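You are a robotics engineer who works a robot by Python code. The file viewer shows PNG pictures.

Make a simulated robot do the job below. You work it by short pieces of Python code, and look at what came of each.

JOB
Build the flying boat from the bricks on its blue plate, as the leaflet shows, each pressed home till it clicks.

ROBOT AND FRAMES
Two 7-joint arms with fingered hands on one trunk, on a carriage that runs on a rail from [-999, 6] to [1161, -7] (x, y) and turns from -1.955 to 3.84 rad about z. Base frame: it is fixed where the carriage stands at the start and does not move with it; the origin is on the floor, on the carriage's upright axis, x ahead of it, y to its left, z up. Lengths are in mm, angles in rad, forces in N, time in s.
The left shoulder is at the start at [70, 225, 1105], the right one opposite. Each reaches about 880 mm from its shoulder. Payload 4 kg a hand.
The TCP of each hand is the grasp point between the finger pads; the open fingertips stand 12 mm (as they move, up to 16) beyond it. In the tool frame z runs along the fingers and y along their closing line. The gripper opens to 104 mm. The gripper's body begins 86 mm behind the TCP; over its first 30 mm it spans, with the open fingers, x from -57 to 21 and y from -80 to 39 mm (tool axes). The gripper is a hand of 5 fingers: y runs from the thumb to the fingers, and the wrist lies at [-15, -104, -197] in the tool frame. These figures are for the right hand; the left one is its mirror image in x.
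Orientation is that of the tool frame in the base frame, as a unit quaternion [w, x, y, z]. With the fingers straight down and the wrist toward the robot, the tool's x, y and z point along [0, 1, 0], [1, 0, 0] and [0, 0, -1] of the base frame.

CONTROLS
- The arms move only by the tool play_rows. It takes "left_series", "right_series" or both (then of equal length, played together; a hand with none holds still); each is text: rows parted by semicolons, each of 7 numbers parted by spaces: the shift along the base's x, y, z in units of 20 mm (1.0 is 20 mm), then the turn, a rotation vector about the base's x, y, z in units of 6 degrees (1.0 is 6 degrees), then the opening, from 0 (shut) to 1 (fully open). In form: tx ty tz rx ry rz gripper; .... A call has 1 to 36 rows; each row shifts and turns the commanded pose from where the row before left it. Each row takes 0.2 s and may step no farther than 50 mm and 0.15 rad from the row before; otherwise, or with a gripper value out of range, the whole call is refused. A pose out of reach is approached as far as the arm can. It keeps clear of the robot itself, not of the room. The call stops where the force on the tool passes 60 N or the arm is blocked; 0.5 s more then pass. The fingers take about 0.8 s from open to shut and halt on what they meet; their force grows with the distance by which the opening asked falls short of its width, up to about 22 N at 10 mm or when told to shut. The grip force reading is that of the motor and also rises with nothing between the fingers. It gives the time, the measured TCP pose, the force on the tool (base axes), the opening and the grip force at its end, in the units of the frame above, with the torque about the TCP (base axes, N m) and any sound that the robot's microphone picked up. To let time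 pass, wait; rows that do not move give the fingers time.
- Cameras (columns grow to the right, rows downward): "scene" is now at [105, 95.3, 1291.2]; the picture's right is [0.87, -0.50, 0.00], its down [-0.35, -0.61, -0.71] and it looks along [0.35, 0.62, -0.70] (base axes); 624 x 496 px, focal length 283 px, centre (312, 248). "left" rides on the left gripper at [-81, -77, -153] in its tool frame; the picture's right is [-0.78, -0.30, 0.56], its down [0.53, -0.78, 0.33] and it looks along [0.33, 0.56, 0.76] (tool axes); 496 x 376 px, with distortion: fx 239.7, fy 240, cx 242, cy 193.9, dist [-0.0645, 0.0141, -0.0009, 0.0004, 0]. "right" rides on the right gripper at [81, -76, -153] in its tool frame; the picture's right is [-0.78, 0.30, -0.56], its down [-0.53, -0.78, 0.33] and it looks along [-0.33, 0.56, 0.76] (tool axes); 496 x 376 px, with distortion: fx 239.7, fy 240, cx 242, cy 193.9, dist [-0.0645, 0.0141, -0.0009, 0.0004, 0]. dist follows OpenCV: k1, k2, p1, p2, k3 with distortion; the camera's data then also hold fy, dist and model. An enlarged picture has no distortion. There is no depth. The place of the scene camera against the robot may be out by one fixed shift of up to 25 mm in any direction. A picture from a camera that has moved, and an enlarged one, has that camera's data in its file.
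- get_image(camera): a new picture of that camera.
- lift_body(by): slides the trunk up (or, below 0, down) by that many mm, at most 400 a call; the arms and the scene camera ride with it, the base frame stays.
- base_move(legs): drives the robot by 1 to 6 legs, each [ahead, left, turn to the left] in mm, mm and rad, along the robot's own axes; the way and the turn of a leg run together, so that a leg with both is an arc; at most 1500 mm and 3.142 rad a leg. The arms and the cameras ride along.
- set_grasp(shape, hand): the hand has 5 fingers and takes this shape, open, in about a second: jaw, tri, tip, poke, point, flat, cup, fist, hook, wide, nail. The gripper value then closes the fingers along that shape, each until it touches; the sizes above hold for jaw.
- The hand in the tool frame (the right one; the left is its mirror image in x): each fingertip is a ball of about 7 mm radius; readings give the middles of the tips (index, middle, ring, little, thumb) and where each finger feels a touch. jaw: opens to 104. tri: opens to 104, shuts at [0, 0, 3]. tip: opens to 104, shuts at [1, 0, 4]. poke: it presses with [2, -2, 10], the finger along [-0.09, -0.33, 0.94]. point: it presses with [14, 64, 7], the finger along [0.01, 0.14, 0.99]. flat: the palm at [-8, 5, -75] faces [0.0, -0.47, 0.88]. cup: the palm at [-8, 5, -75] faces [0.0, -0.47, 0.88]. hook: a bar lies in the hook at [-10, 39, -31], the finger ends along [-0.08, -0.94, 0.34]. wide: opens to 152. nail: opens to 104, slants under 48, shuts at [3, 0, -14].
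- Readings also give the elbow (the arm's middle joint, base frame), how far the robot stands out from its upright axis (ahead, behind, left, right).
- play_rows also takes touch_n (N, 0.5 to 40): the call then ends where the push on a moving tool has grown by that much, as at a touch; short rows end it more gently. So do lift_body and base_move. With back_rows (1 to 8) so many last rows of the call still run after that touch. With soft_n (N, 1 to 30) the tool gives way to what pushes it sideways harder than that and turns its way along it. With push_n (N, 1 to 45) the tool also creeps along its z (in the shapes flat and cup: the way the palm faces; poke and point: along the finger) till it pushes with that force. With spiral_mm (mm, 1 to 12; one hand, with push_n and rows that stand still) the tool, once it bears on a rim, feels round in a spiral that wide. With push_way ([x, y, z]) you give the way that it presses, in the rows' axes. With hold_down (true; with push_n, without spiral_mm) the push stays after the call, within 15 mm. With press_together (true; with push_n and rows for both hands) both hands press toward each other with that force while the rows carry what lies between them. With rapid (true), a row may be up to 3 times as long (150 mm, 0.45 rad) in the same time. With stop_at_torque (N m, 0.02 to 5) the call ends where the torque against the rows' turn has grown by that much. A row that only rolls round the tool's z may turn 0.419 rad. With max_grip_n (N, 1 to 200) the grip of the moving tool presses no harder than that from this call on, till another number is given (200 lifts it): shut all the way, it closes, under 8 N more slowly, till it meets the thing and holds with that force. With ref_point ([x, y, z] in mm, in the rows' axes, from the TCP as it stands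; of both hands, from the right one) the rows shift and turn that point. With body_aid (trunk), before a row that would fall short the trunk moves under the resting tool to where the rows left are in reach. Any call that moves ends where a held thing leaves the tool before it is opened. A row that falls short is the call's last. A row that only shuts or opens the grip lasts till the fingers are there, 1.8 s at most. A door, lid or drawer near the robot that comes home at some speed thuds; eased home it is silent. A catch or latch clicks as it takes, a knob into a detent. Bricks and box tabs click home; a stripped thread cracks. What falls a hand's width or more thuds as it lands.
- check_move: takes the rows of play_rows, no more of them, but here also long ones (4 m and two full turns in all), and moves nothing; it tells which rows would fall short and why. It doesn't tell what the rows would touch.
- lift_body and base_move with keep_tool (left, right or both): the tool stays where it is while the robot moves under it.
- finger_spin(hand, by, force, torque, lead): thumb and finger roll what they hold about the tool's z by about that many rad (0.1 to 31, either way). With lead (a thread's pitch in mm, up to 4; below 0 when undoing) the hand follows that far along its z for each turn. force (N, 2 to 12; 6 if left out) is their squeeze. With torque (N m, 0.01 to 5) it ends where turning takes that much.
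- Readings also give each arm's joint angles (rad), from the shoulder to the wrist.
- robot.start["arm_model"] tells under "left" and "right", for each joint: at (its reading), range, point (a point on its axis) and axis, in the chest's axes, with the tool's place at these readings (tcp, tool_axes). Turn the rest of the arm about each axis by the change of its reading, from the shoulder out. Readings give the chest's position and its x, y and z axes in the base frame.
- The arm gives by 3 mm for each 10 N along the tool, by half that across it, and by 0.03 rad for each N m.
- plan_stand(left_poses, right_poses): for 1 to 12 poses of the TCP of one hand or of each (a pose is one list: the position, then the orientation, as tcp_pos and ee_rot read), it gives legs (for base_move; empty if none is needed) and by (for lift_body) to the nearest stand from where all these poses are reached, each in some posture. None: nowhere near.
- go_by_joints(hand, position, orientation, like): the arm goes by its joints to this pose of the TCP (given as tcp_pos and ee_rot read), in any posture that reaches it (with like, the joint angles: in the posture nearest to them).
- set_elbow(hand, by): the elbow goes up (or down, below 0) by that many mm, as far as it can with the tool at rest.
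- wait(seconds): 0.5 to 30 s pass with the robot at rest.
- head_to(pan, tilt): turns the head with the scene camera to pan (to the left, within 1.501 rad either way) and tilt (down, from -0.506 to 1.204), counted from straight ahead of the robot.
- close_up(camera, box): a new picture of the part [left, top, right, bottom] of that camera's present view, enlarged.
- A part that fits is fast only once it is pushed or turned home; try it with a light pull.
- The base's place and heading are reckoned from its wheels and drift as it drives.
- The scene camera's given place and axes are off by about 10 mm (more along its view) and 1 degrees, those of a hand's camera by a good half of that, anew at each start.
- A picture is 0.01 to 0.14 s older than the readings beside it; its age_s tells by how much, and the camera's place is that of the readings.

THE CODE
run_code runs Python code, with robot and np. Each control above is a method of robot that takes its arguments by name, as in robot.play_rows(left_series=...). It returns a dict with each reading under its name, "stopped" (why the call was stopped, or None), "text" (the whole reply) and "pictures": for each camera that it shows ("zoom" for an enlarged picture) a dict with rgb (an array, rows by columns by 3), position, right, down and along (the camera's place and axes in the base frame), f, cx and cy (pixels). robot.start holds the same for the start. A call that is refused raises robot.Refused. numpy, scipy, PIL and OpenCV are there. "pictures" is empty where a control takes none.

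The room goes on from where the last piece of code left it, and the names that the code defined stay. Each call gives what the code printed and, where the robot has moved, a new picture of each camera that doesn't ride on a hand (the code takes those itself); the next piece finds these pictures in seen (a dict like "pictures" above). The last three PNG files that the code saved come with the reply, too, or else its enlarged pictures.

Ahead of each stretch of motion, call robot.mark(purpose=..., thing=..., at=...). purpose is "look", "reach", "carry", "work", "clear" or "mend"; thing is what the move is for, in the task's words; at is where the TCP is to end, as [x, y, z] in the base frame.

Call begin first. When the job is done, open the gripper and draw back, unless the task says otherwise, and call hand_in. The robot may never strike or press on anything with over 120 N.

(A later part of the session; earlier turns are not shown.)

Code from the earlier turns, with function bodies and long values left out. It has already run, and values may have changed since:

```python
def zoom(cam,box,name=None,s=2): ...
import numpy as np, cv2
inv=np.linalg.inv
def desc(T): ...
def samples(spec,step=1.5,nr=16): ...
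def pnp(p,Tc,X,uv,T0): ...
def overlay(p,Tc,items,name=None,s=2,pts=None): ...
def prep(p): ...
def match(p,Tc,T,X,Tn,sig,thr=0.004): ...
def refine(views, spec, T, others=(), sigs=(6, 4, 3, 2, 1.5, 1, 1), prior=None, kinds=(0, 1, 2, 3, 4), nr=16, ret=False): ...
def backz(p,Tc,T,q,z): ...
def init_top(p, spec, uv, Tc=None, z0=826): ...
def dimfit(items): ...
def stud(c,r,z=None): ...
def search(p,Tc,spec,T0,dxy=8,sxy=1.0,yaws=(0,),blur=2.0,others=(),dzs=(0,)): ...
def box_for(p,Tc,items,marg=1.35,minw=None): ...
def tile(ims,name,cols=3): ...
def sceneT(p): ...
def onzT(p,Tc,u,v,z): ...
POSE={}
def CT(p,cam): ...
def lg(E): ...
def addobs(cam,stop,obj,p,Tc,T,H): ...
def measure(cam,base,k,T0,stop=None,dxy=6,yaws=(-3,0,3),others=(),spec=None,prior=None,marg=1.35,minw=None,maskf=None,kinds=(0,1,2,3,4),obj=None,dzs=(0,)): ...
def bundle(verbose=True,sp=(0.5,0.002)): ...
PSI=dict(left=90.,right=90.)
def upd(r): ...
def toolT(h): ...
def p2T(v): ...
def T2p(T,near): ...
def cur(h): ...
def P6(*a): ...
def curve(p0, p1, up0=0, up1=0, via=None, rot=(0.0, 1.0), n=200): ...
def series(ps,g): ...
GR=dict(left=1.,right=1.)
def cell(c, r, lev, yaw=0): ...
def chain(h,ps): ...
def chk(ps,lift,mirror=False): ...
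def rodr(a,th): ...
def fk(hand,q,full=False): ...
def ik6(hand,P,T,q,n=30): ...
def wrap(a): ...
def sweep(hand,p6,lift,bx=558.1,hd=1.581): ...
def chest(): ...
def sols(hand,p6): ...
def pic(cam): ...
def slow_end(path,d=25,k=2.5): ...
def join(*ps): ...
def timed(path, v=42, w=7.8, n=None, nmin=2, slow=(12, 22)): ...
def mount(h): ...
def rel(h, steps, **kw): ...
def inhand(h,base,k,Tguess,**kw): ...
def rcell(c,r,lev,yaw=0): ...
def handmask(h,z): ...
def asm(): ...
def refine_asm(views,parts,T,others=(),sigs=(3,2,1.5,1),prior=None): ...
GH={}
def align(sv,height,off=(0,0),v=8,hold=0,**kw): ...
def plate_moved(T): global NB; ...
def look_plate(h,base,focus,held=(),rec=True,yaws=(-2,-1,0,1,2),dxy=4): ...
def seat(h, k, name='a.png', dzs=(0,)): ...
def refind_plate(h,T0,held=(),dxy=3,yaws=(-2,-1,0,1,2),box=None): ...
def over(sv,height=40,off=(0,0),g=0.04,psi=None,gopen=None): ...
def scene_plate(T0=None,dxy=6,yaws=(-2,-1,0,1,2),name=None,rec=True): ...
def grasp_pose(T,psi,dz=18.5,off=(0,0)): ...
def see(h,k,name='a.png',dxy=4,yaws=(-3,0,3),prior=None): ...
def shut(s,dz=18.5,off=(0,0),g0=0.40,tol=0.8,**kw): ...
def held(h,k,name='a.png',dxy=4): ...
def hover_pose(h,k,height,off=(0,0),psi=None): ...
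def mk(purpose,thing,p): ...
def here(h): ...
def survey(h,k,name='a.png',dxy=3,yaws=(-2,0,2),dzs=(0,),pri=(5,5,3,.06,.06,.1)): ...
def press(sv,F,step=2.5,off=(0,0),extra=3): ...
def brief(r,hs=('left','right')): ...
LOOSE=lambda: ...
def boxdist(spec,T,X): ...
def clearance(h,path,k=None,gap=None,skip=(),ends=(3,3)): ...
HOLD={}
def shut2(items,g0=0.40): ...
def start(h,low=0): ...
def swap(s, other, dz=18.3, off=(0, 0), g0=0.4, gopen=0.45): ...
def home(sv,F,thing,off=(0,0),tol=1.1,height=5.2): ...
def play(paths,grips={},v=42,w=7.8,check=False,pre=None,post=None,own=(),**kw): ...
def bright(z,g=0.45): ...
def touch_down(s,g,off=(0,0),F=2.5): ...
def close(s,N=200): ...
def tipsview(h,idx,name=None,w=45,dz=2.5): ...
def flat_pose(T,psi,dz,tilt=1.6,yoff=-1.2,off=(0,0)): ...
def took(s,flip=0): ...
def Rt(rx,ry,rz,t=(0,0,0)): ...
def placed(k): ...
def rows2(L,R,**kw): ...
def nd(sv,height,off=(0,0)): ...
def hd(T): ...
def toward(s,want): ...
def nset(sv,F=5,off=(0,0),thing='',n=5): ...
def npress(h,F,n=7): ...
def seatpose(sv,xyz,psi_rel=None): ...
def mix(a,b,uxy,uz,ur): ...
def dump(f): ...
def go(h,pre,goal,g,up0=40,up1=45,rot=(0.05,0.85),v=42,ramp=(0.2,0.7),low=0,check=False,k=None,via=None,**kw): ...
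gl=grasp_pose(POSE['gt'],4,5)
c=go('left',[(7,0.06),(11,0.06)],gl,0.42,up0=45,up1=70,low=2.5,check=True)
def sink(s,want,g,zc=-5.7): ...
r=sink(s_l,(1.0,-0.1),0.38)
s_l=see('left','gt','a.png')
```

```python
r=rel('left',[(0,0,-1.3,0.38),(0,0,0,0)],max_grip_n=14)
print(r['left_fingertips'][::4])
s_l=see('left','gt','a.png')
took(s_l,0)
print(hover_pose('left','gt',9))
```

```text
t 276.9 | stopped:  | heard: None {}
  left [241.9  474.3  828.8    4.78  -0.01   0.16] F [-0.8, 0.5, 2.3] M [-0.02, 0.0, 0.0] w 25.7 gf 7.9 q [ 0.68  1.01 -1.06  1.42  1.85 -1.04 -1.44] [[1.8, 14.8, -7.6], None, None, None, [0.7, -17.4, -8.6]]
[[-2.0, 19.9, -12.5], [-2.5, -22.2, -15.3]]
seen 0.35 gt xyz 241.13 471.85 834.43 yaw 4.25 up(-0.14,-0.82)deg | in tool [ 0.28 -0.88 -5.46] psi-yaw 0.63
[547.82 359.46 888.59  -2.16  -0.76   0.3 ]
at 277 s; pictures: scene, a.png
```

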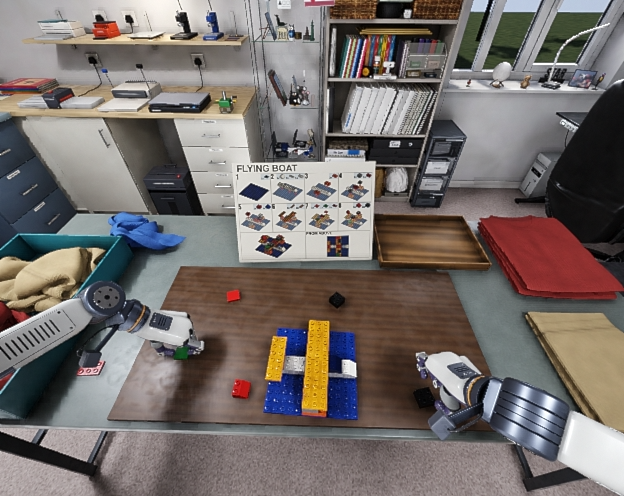

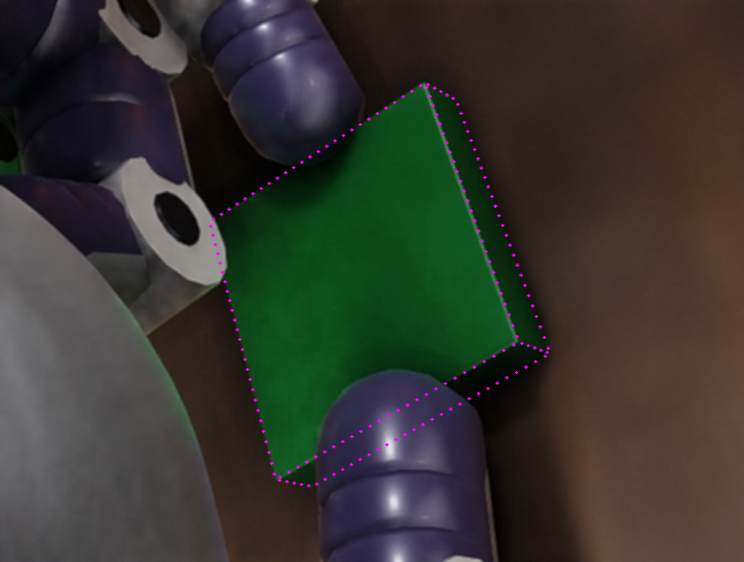

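```python
mk('carry','green tile',hover_pose('left','gt',9))
r=rel('left',[(0,0,5,0),(0,0,8,0),(0,0,8,0)])
print(r['left_fingertips'][::4])
held('left','gt'); print(GH['left'])
```

```text
t 278.1 | stopped:  | heard: None {}
  left [241.7  473.5  848.5    4.78   0.08   0.08] F [0.6, -0.6, 0.1] M [0.02, -0.02, 0.01] w 24.2 gf 14.0 q [ 0.69  1.04 -1.05  1.47  1.85 -1.07 -1.4 ] [[0.4, 15.5, -6.6], None, None, None, [0.2, -17.4, -6.5]]
[[-2.0, 19.9, -12.5], [-1.9, -22.8, -14.1]]
held 0.39 [-0.28 -0.86 -4.92] moved [ 0.03 -0.57 -0.53] [ 0.2   0.37 -0.49]
[[-0.02  1.   -0.02 -0.28]
 [ 1.    0.02  0.   -0.86]
 [ 0.   -0.02 -1.   -4.92]
 [ 0.    0.    0.    1.  ]]
at 278 s; pictures: scene, a.png
```

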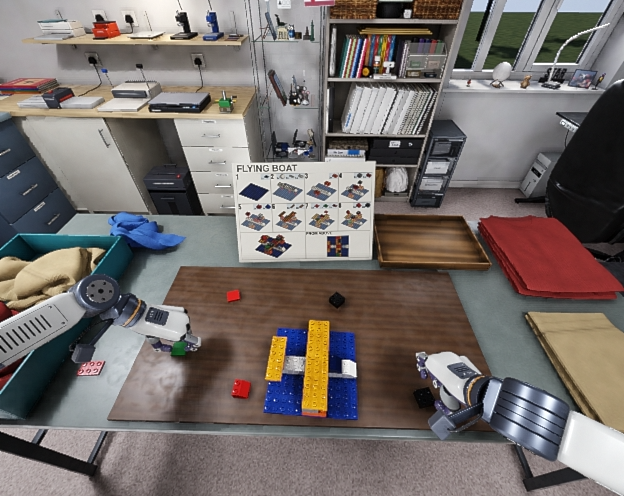

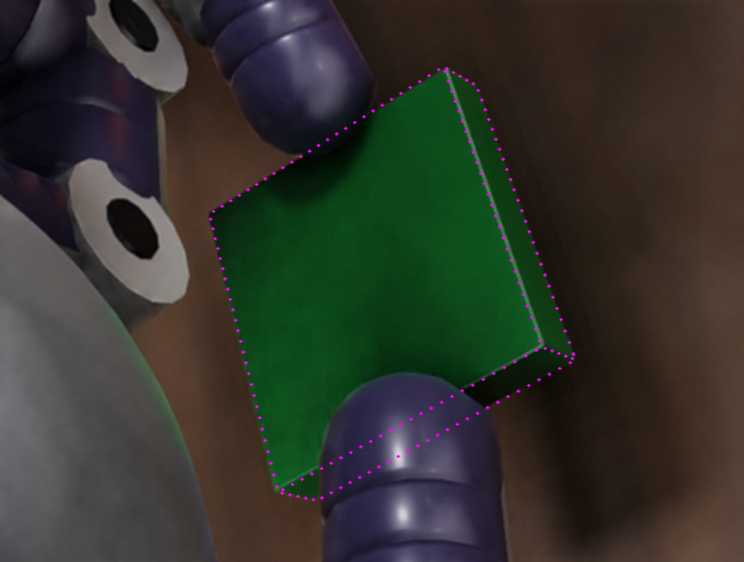

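```python
hp=hover_pose('left','gt',9)
c=go('left',[],hp,0,up0=105,up1=55,v=38,check=True,k='gt'); print(c)
assert 'every row' in c
r=go('left',[],hp,0,up0=105,up1=55,v=38)
print(r['left_fingertips'][::4])
if not r['stopped']: sv=survey('left','gt','a.png')
```

```text
[[242.6 471.9 848.9   4.8]
 [244.6 471.1 863.2   4.8]
 [259.7 465.6 887.2   4.5]
 [289.8 454.6 907.    3.8]
 [323.7 442.2 918.7   2.9]
 [358.7 429.4 925.5   1.9]
 [394.1 416.4 928.9   1. ]
 [429.7 403.3 929.4   0.1]
 [465.2 390.3 926.9  -0.7]
 [500.3 377.4 920.8  -1.4]
 [526.8 367.7 911.8  -1.7]
 [539.  363.3 904.4  -1.7]
 [546.4 360.5 895.5  -1.7]
 [547.9 360.  889.1  -1.7]]
['gyR 3.5 (tip at 368 of 372)', 'y36L -7.1 (tip at 368 of 372)']
every row is in reach
t 281.1 | stopped:  | heard: None {}
  left [546.1  360.2  887.9   -1.78  -1.3   -0.14] F [0.1, -0.3, 0.0] M [0.02, -0.01, -0.01] w 24.3 gf 14.2 q [ 0.79  0.64 -1.31  2.    1.18 -1.   -0.42] [[1.6, 14.4, -7.2], None, None, None, [1.1, -16.5, -6.9]]
[[-2.4, 20.5, -12.5], [-2.3, -22.4, -14.4]]
held 0.38 [ 0.07 -1.16 -5.26] moved [-0.31  0.35  0.33] [ 2.28 -0.29  2.01] | plate 0.49 xyz -0.58 1.33 -0.06 yaw -0.00 up(0.44,0.47)deg
  off its seat: xyz -1.21 -0.48 7.13 yaw 1.95 up(-0.65,-2.40)deg
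at 281 s; pictures: scene, a.png
```

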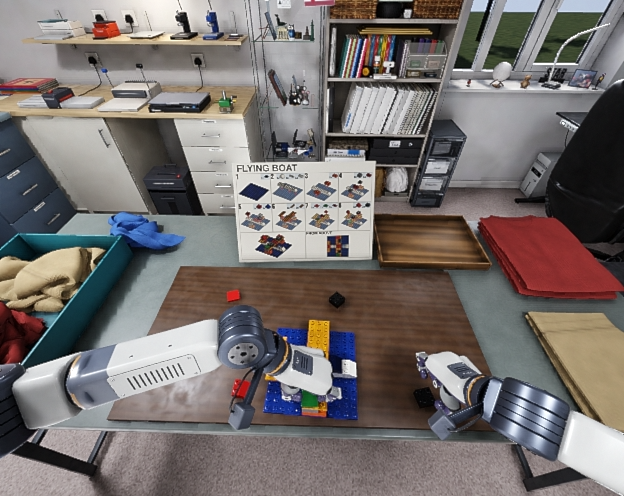

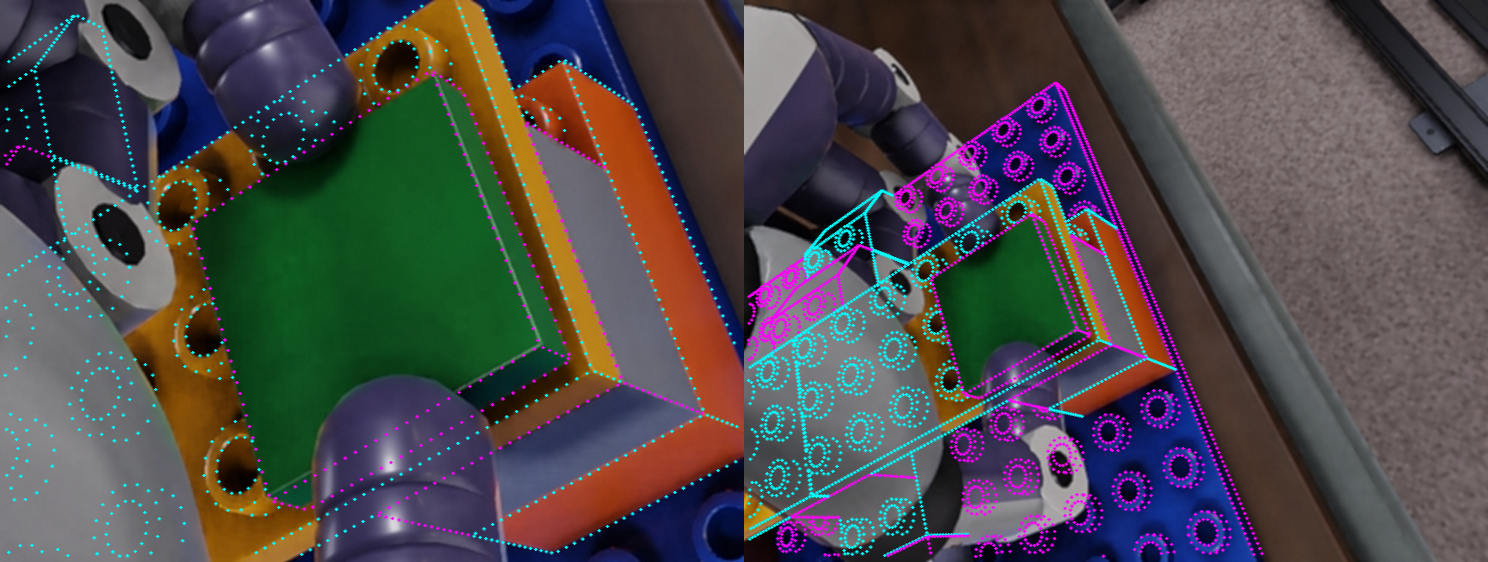

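```python
r=align(sv,5.3)
sv=survey('left','gt','a.png')
```

```text
align by [ 1.14  0.15 -1.84 -1.93 -2.36  0.87]
t 281.8 | stopped:  | heard: None {}
  left [548.1  361.6  884.7   -3.81  -3.22   0.59] F [-0.3, 0.1, -0.4] M [-0.01, -0.02, -0.03] w 24.3 gf 13.8 q [ 0.8   0.62 -1.31  1.95  1.25 -1.03 -0.47] [[1.9, 15.1, -7.4], None, None, None, [0.5, -16.6, -7.0]]
held 0.38 [ 0.13 -1.14 -5.2 ] moved [ 0.02  0.06 -0.06] [ 0.3   0.14 -0.01] | plate 0.51 xyz -1.31 0.91 1.18 yaw 0.06 up(0.39,0.49)deg
  off its seat: xyz 0.69 0.38 4.46 yaw 0.00 up(0.01,-0.65)deg
at 282 s; pictures: scene, a.png
```

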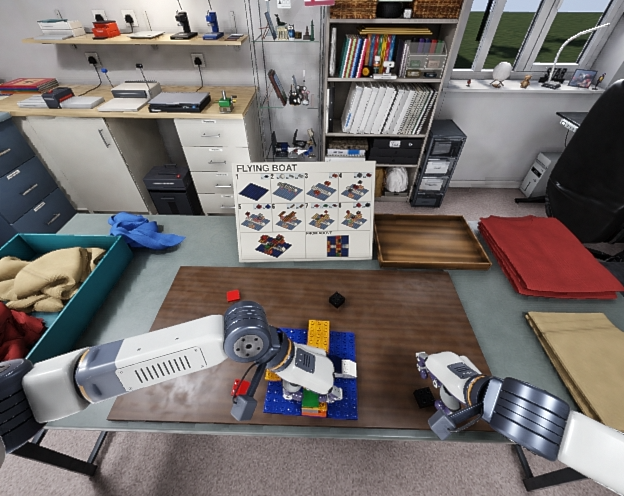

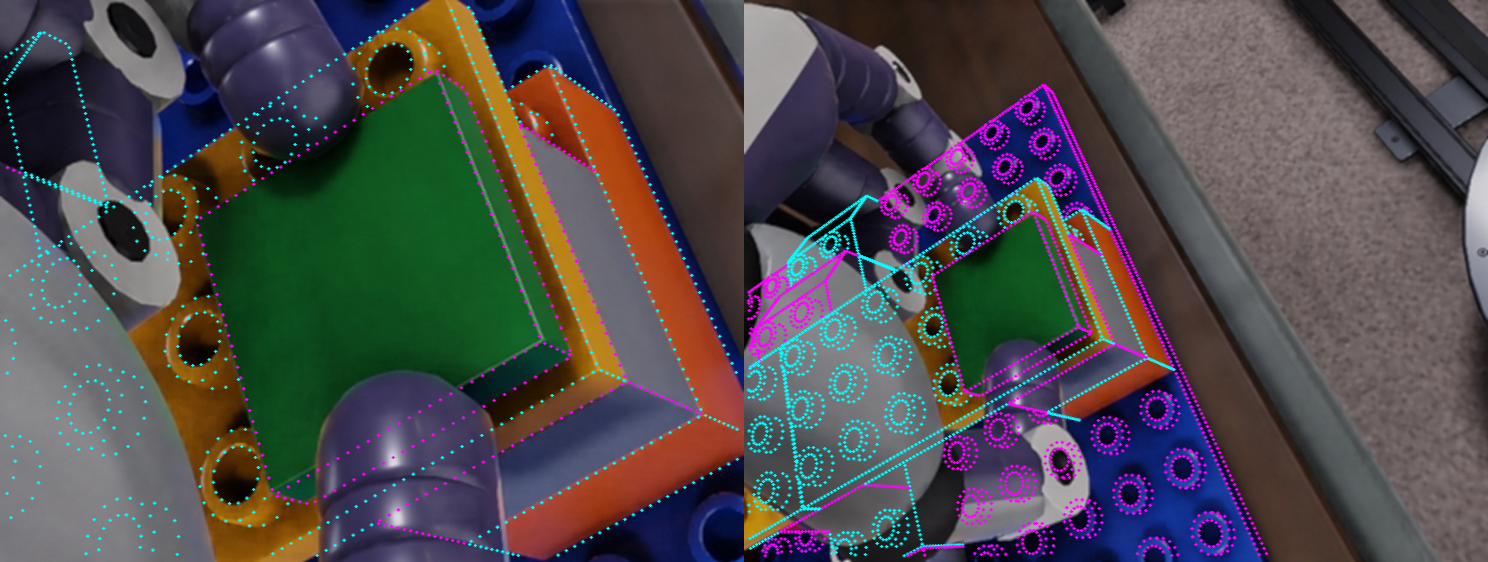

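```python
robot.mark(purpose='work',thing='green tile',at=[547,361,880])
r=nset(sv,5,n=5)
sv=survey('left','gt','b.png')
E=sv['E']
if np.hypot(E[0,3],E[1,3])<0.55 and E[2,3]<3.75:
    r=npress('left',16,n=8)
    print(r['left_fingertips'][::4])
    sv=survey('left','gt','a.png',dzs=(0,-2))
```

```text
nset [-0.71 -0.35  0.01] -0.0027402591980075085
t 283.9 | stopped: stopped in row 7 (left hand): the force on the tool changed by as much as was asked; the c | heard: None {}
  left [547.2  361.6  883.9   -3.57  -3.31   0.67] F [0.0, 0.4, 0.4] M [-0.01, 0.02, 0.03] w 23.9 gf 13.8 q [ 0.8   0.62 -1.31  1.95  1.25 -1.03 -0.47] [[1.8, 15.0, -7.1], None, None, None, [1.0, -17.0, -7.0]]
held 0.40 [ 0.6  -1.   -4.45] moved [ 0.14  0.42 -0.79] [-2.1  -1.15 -0.8 ] | plate 0.51 xyz -0.16 1.39 0.69 yaw -0.19 up(0.35,0.43)deg
  off its seat: xyz 0.55 0.37 1.53 yaw -0.59 up(-1.11,1.37)deg
at 284 s; pictures: scene, b.png
```

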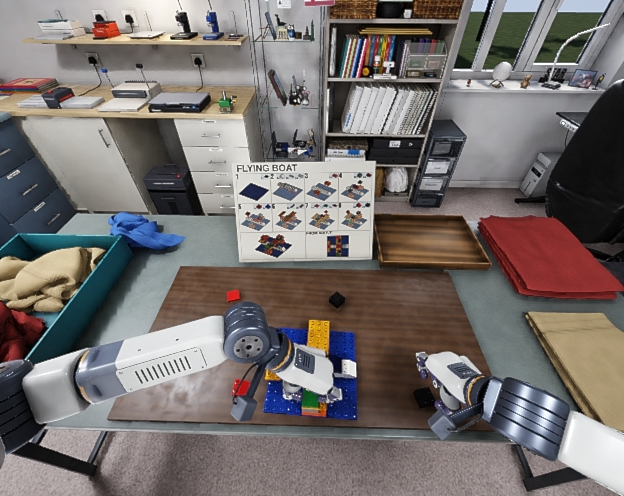

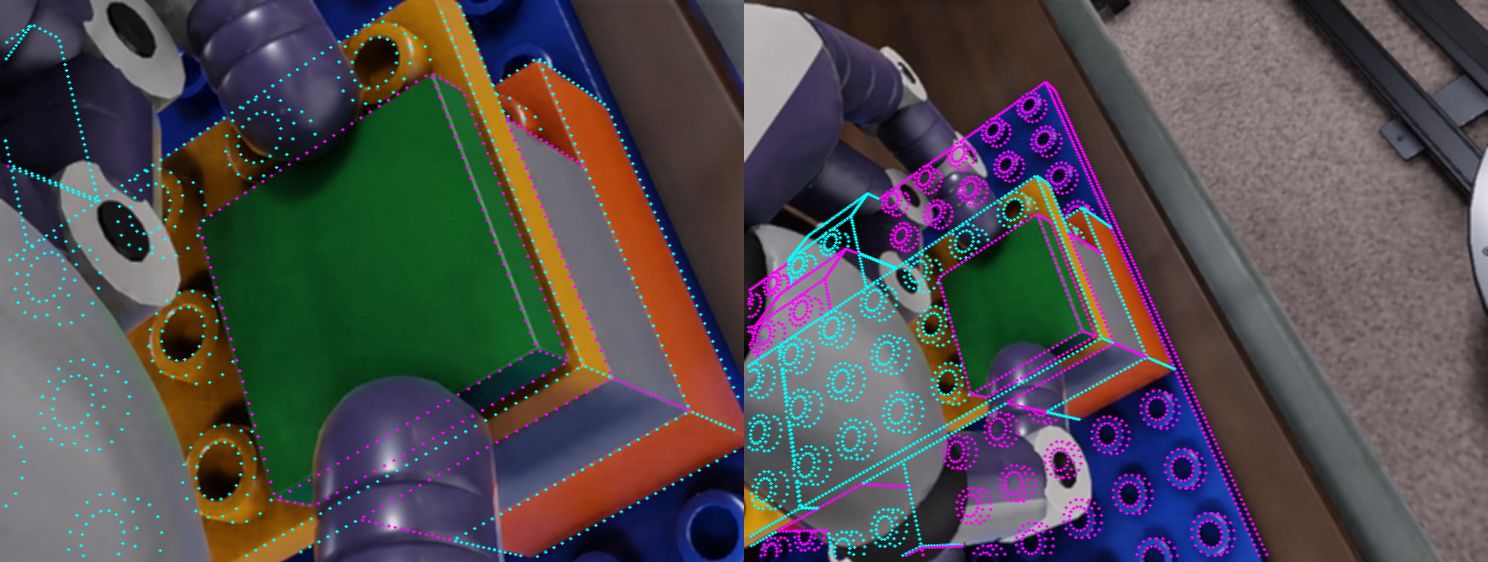

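```python
r=npress('left',16,n=8)
print(r['left_fingertips'][::4])
sv=survey('left','gt','a.png',dzs=(0,-2))
```

```text
t 286.0 | stopped: stopped in row 8 (left hand): the force on the tool changed by as much as was asked; the c | heard: None {}
  left [547.7  364.   880.7   -3.32  -3.16   0.17] F [-1.1, -0.1, 2.6] M [-0.02, -0.03, 0.06] w 23.6 gf 21.6 q [ 0.79  0.62 -1.31  1.94  1.25 -1.01 -0.48] [[-3.1, 13.7, -6.8], None, None, None, [-1.0, -17.0, -6.8]]
[[-6.2, 18.7, -13.5], [-2.8, -22.1, -14.5]]
  plate has moved [ 3.72 -0.2   0.76] -3.326567297451778
held 0.43 [-1.81 -1.25 -4.13] moved [-0.26 -2.42 -0.25] [ 0.61 -0.81 -3.47] | plate 0.47 xyz 0.00 0.00 0.76 yaw 0.00 up(0.26,0.54)deg
  off its seat: xyz 0.70 0.61 -1.16 yaw -0.60 up(-2.50,0.37)deg
at 286 s; pictures: scene, a.png
```

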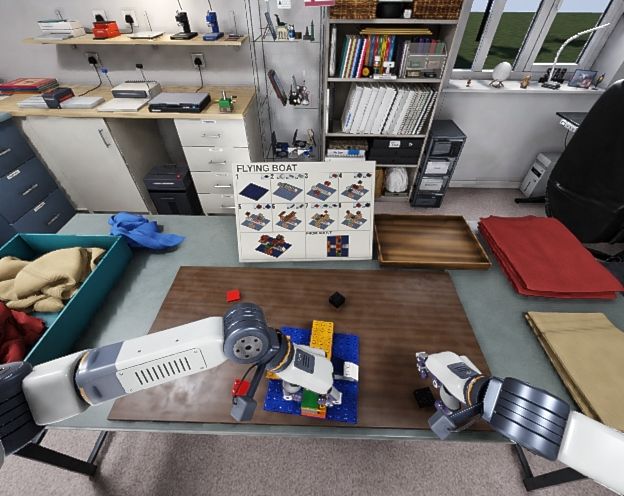

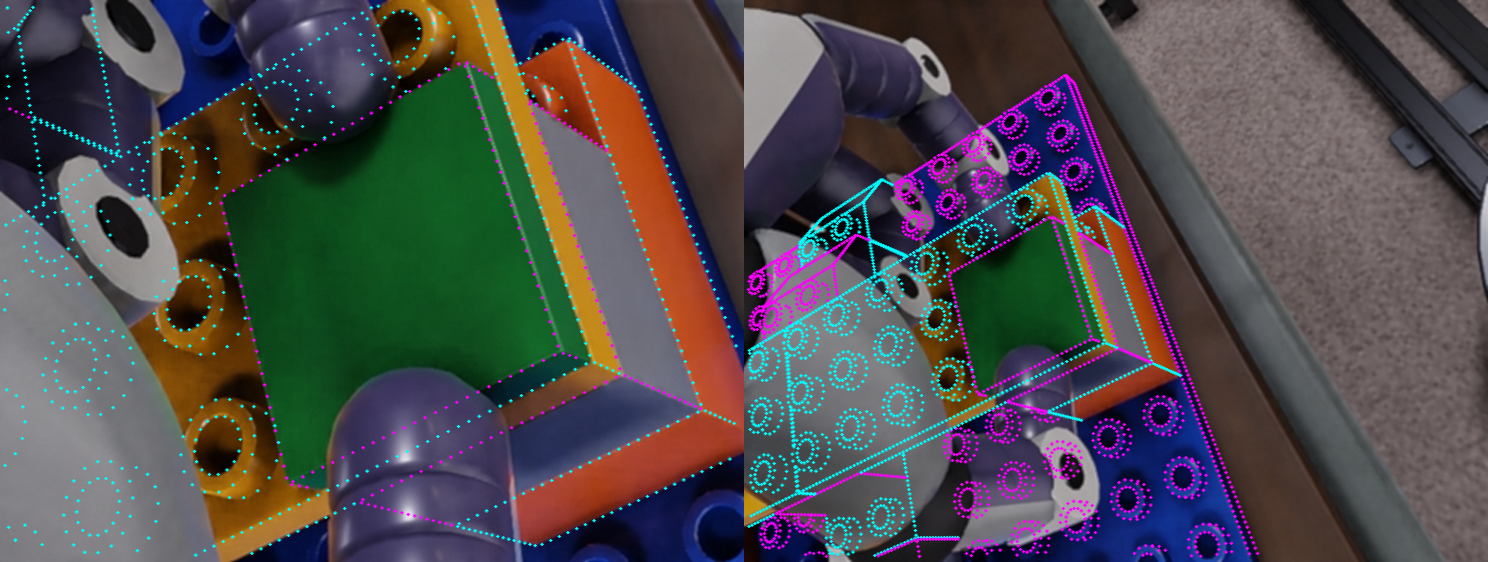

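```python
HOLD['left']=None
a=T2p(sv['Tt'],PSI['left']); a[2]-=1.3
b=seatpose(sv,(0,0,3.5))
print(a,b)
ps=[a,mix(a,b,0,0.12,0),mix(a,b,0,0.35,0),mix(a,b,0.3,0.85,0.3),mix(a,b,0.8,1.0,0.8),b,b]
robot.mark(purpose='work',thing='green tile',at=[float(v) for v in b[:3]])
r=robot.play_rows(left_series=series(ps,[0.33,0.35,0.35,0.2,0.06,0.06]),max_grip_n=200); upd(r); GR['left']=0.06; brief(r,('left',))
print(r['left_fingertips'][::4])
ss=seat('left','gt','a.png',dzs=(0,1.5))
```

```text
[548.45 362.3  879.86  -3.34  -3.07   0.03] [546.36 360.3  890.04  -3.34   0.     0.  ]
t 287.7 | stopped:  | heard: None {}
  left [546.1  359.4  890.3   -3.24  -0.55   0.74] F [-0.4, 0.2, -0.8] M [-0.04, 0.0, -0.04] w 8.3 gf 2.3 q [ 0.8   0.64 -1.31  2.    1.18 -1.02 -0.43] 
[[-3.9, 10.3, -14.1], [-3.4, -11.5, -15.3]]
piece 0.43 plate 0.53 xyz -1.31 -1.95 0.12 yaw 0.02 up(0.37,0.27)deg
  off its seat: xyz 0.46 0.66 -0.68 yaw 0.15 up(-1.30,0.51)deg
  tool over seat [ 0.33 -1.03  4.06]
at 288 s; pictures: scene, a.png
```

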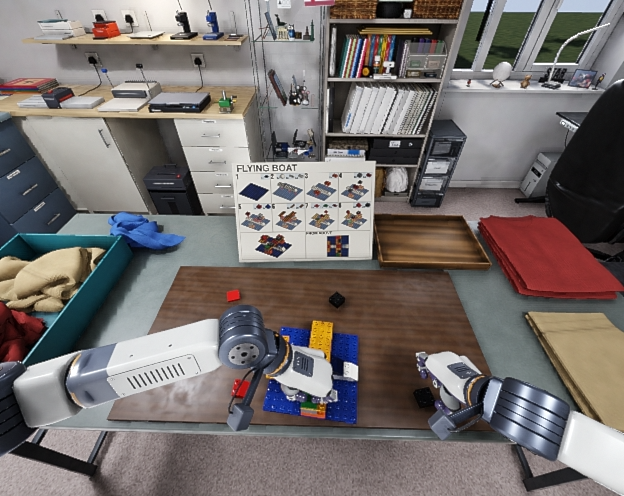

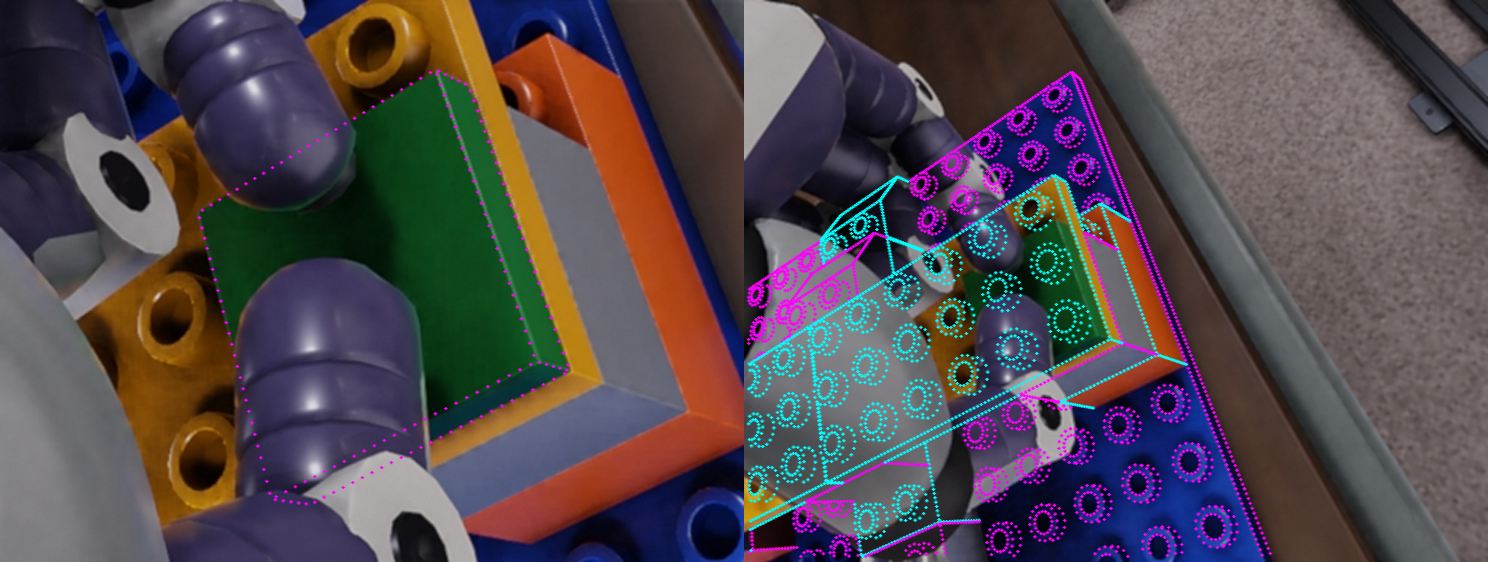

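```python
r=rel('left',[(0.3,1.5,-2.5,0.06),(0.2,1.0,-2.5,0.06)]+[(0,0,-2.2,0.06)]*9,touch_n=18)
print(r['left_fingertips'][::4])
ss=seat('left','gt','a.png',dzs=(0,))
```

```text
t 290.1 | stopped: stopped in row 9 (left hand): the force on the tool changed by as much as was asked; the c | heard: click {}
  left [546.4  361.1  883.5   -3.24  -0.24   0.25] F [0.6, 1.0, 5.5] M [-0.06, -0.07, 0.0] w 5.2 gf 0.0 q [ 0.78  0.63 -1.31  1.98  1.18 -1.   -0.46] [[-6.5, 9.5, -6.1], None, None, None, None]
[[-2.9, 11.2, -12.5], [-1.6, -10.8, -14.8]]
piece 0.45 plate 0.54 xyz -1.02 -1.08 1.36 yaw 0.00 up(0.36,0.45)deg
  off its seat: xyz 0.72 0.87 -1.83 yaw -0.22 up(-0.40,0.77)deg
  tool over seat [ 1.8   2.06 -2.42]
at 290 s; pictures: scene, a.png
```

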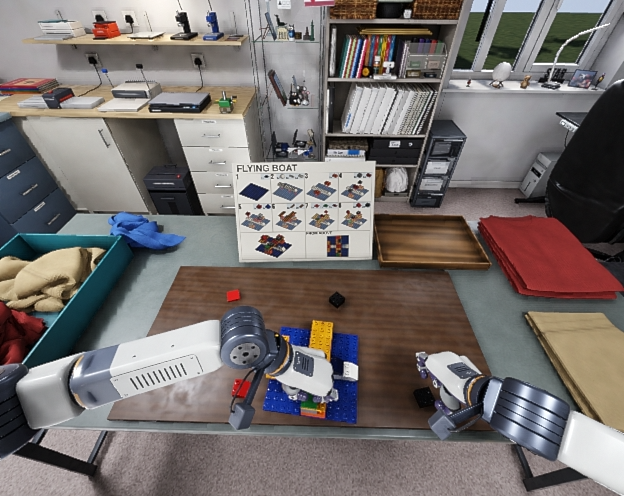

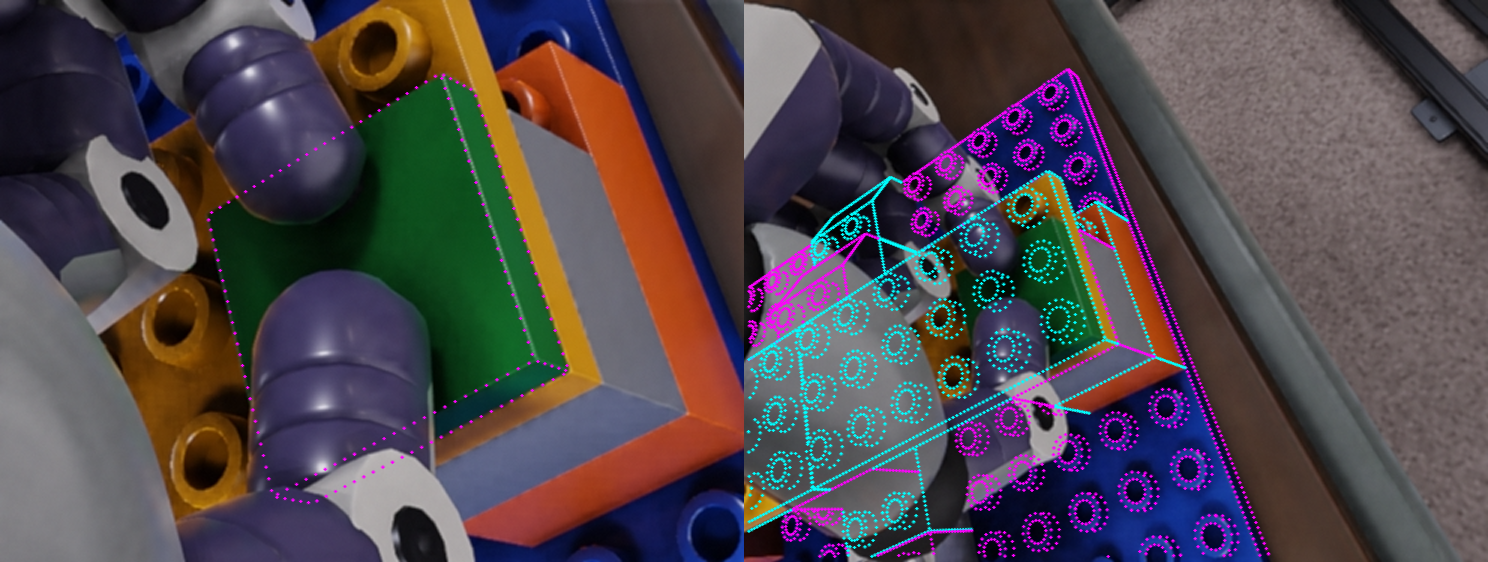

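```python
placed('gt')
gl=grasp_pose(POSE['rt'],18,5)
kw=dict(up0=50,up1=70,low=2.5)
c=go('left',[(7,0.06),(11,0.1)],gl,0.42,check=True,**kw); print(c)
assert 'every row' in c
mk('reach','red tile',gl)
r=go('left',[(7,0.06),(11,0.1)],gl,0.42,**kw)
print(r['left_fingertips'][::4])
if not r['stopped']:
    s_l=see('left','rt','a.png')
    scene_plate(); print(desc(POSE['BP']))
    z=zoom('scene',[255,315,365,425],'c.png',2)
```

```text
[[547.3 361.1 882.1  -3.5]
 [547.3 361.1 889.1  -3.5]
 [547.3 361.1 900.1  -3.5]
 [541.7 368.  911.9  -3.3]
 [523.  391.2 919.9  -1.3]
 [497.8 422.6 922.2   1.7]
 [472.5 454.  920.7   4.9]
 [447.3 485.2 916.9   8. ]
 [422.2 516.3 911.   11. ]
 [397.4 547.1 903.1  13.8]
 [373.  577.4 892.5  16.2]
 [349.5 606.6 878.2  17.8]
 [335.2 624.4 864.7  18.2]
 [328.9 632.2 855.3  18.2]
 [325.4 636.5 845.2  18.2]
 [324.8 637.3 838.9  18.2]]
['y36L 5.7 (tip at 3 of 387)', 'rt 10.5 (tip at 380 of 387)']
every row is in reach
t 293.5 | stopped:  | heard: None {}
  left [323.2  636.3  836.9   18.23  -0.12   0.23] F [-0.7, -1.4, 0.8] M [0.01, -0.01, 0.02] w 43.1 gf 0.0 q [ 0.94  0.53 -1.04  0.85  1.68 -1.08 -1.26] 
[[-2.1, 29.0, -13.1], [-2.0, -29.6, -15.1]]
seen 0.56 rt xyz 324.34 638.53 834.57 yaw 17.98 up(-0.12,-0.56)deg | in tool [1.96 1.88 3.43] psi-yaw 0.05
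scene: plate xyz 553.73 438.34 834.99 yaw -6.05 up(0.05,0.10)deg 0.69
xyz 554.58 439.36 833.94 yaw -6.11 up(0.00,-0.00)deg
at 294 s; pictures: scene, a.png, c.png
```

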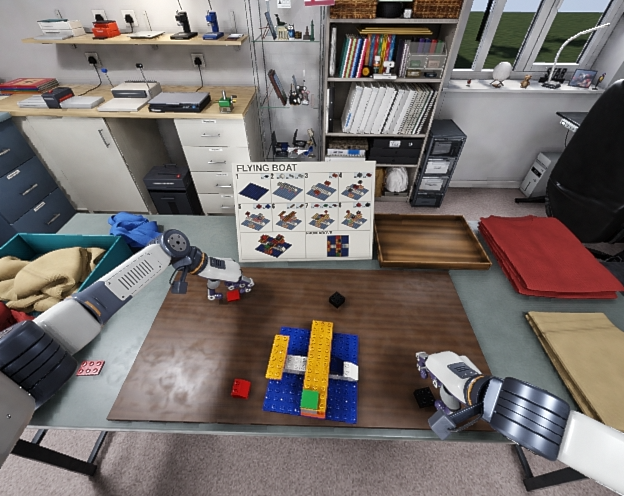

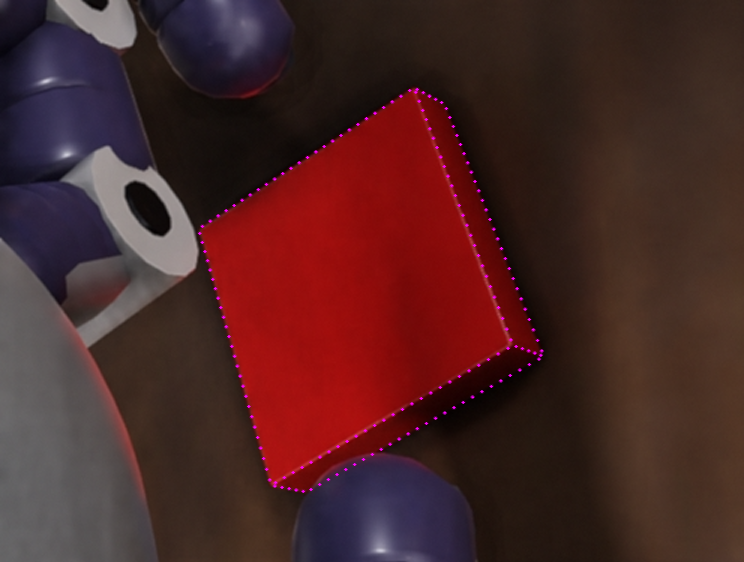

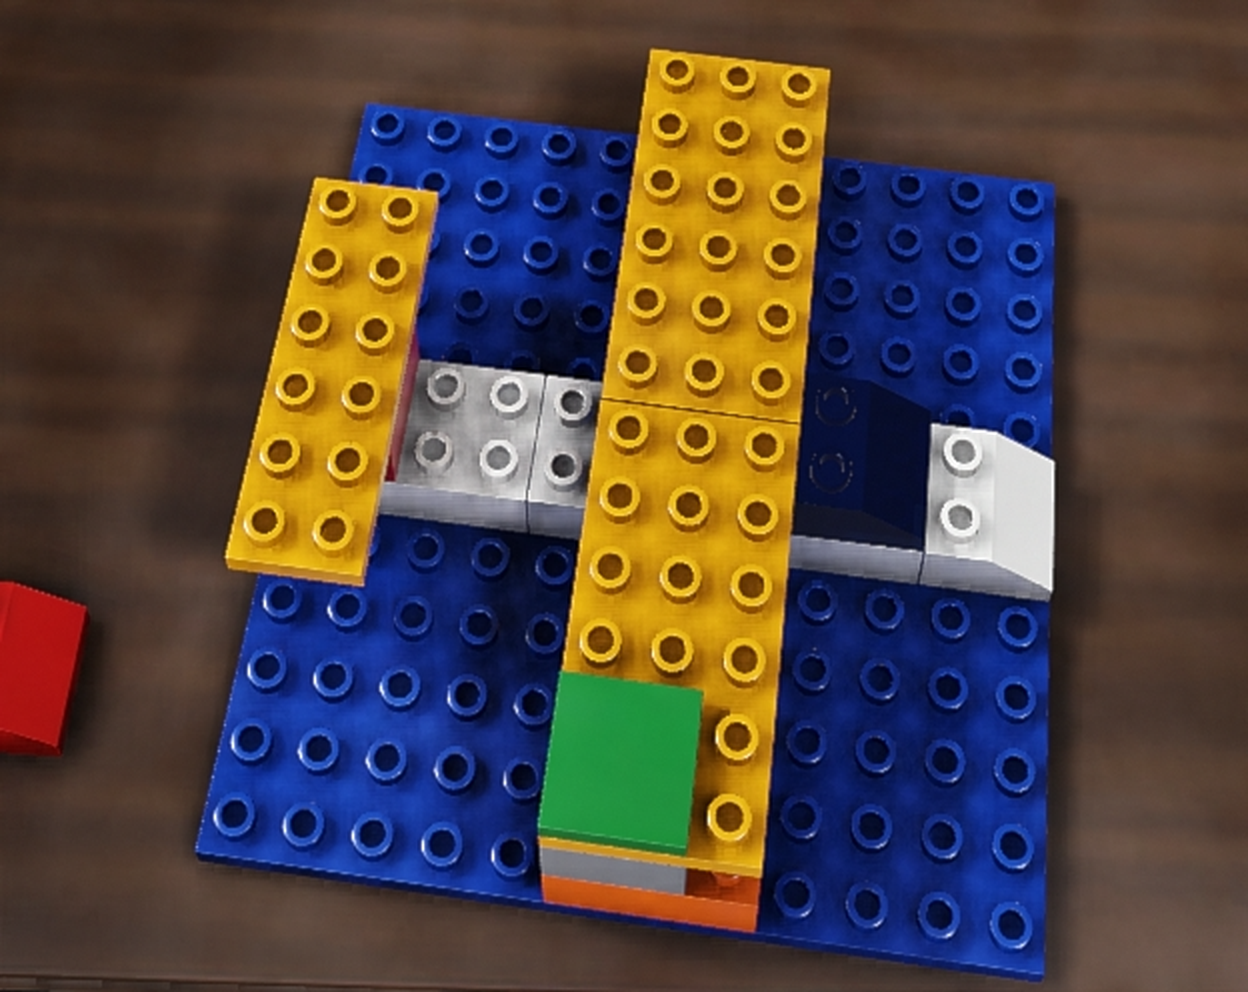

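```python
r=sink(s_l,(0.3,-0.5),0.38,zc=-5.9)
s_l=see('left','rt','b.png')
g=inv(s_l['Tt'])@s_l['T']
dz=-5.8-g[2,3]
print(g[:3,3],dz)
if abs(dz)<2.5 and abs(g[1,3]+0.5)<2.5:
    r=rel('left',([(0,0,dz,0.38)] if abs(dz)>0.5 else [])+[(0,0,0,0)],max_grip_n=14)
    print(r['left_fingertips'][::4])
    s_l=see('left','rt','a.png'); took(s_l,0); print(hover_pose('left','rt',9))
```

```text
sink [1.75 2.32] -0.05297154115204705 -9.32842066833498
t 294.4 | stopped:  | heard: None {}
  left [325.1  640.3  828.6   18.23  -0.12   0.23] F [0.3, -0.1, -1.1] M [-0.01, -0.02, 0.0] w 39.8 gf 0.2 q [ 0.94  0.5  -1.03  0.79  1.68 -1.08 -1.3 ] 
seen 0.51 rt xyz 325.63 639.67 834.50 yaw 18.02 up(-0.12,-0.47)deg | in tool [-1.06 -0.22 -5.42] psi-yaw 0.12
[-1.06 -0.22 -5.42] -0.3765349375482172
t 296.0 | stopped:  | heard: None {}
  left [325.   640.7  830.6   18.23  -0.05   0.32] F [-1.0, -0.1, 1.9] M [-0.02, 0.04, 0.0] w 24.8 gf 14.3 q [ 0.95  0.5  -1.03  0.79  1.68 -1.08 -1.3 ] [[0.9, 14.5, -8.1], None, None, None, [1.2, -17.0, -7.0]]
[[-2.2, 18.4, -13.3], [-2.1, -24.2, -14.1]]
seen 0.46 rt xyz 324.05 637.72 834.65 yaw 17.58 up(-0.23,-0.62)deg | in tool [-1.34 -1.42 -4.84] psi-yaw 0.55
[564.57 520.06 889.17  -5.57  -0.47   0.95]
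at 296 s; pictures: scene, b.png, a.png
```

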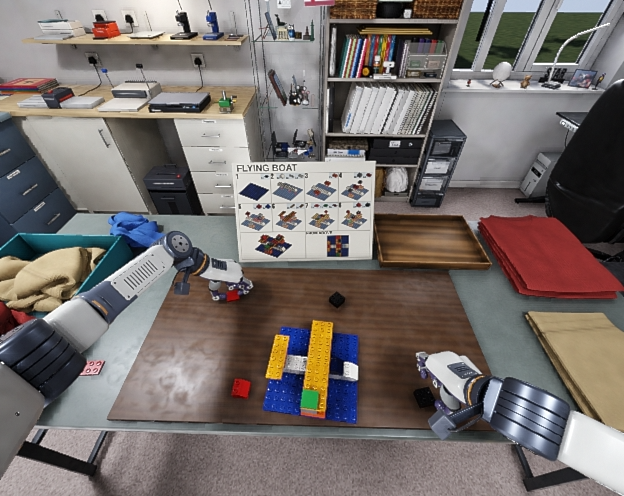

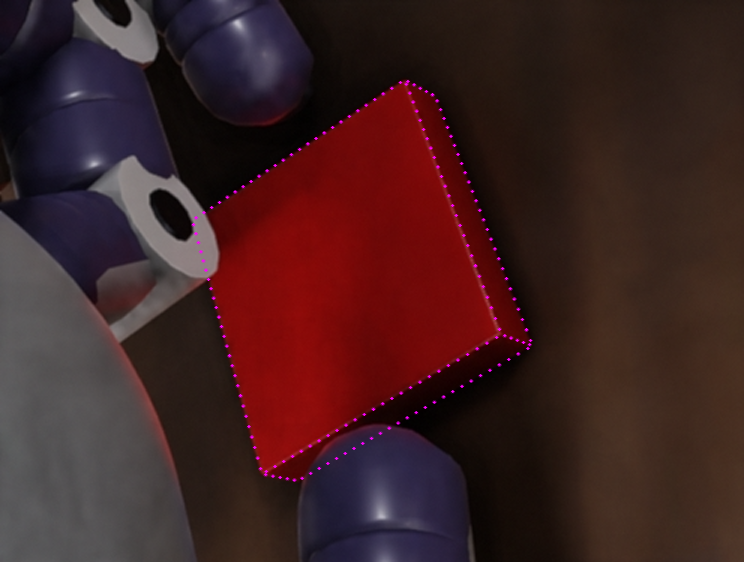

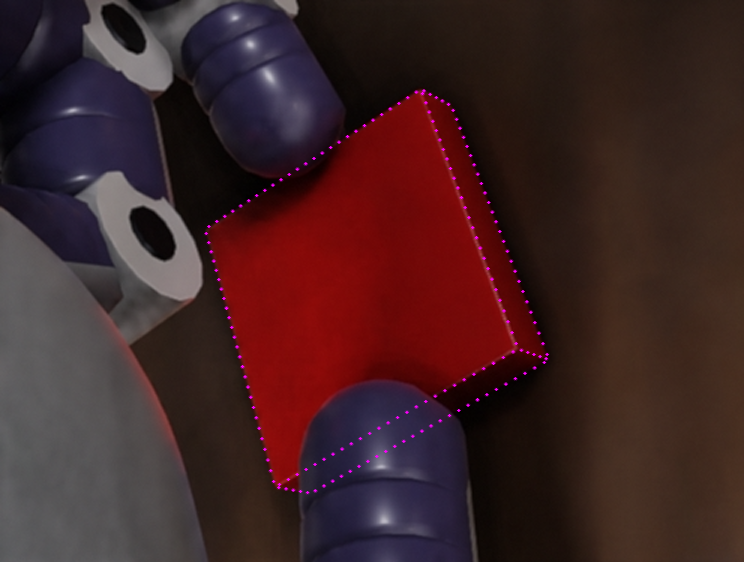

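```python
hp=hover_pose('left','rt',9.5)
kw=dict(up0=75,up1=55,v=36,low=0.8)
c=go('left',[(5,0),(9,0)],hp,0,check=True,k='rt',**kw); print(c)
assert 'every row' in c
mk('carry','red tile',hp)
r=go('left',[(5,0),(9,0)],hp,0,**kw)
print(r['left_fingertips'][::4])
if not r['stopped']:
    held('left','rt','b.png'); sv=survey('left','rt','a.png')
```

```text
[[324.9 639.4 829.   18.1]
 [324.9 639.4 834.   18.1]
 [324.9 639.4 843.   18.1]
 [327.4 638.2 856.   18.1]
 [342.7 630.6 876.3  16.8]
 [369.7 617.1 893.4  13.5]
 [399.1 602.5 904.7   9.8]
 [429.5 587.4 912.4   6. ]
 [460.3 572.  917.1   2.2]
 [491.4 556.5 918.9  -1.3]
 [522.4 541.  916.9  -4.2]
 [545.7 529.4 911.   -5.5]
 [556.8 523.9 904.7  -5.6]
 [563.4 520.6 895.9  -5.6]
 [564.6 520.1 889.7  -5.6]]
['gyL 3.2 (tip at 304 of 307)', 'y36M -7.7 (tip at 304 of 307)']
every row is in reach
t 299.2 | stopped:  | heard: None {}
  left [563.2  521.1  889.4   -5.51  -0.36   0.91] F [0.1, 1.1, -0.7] M [-0.02, 0.03, -0.02] w 24.3 gf 14.3 q [ 0.96  0.36 -1.22  1.36  1.48 -1.12 -0.88] [[2.3, 14.8, -7.8], None, None, None, [1.0, -17.4, -7.0]]
[[-2.2, 18.4, -13.3], [-1.9, -22.4, -13.6]]
held 0.39 [-0.87 -0.72 -3.55] moved [ 0.68  0.46 -1.3 ] [ 0.56 -0.49  0.56]
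held 0.39 [-0.82 -0.66 -3.47] moved [ 0.06  0.05 -0.09] [ 0.08 -0.08 -0.02] | plate 0.65 xyz -0.29 0.77 0.49 yaw 0.00 up(0.19,0.02)deg
  off its seat: xyz 1.72 0.99 7.49 yaw 0.57 up(-0.86,-0.84)deg
at 299 s; pictures: scene, b.png, a.png
```

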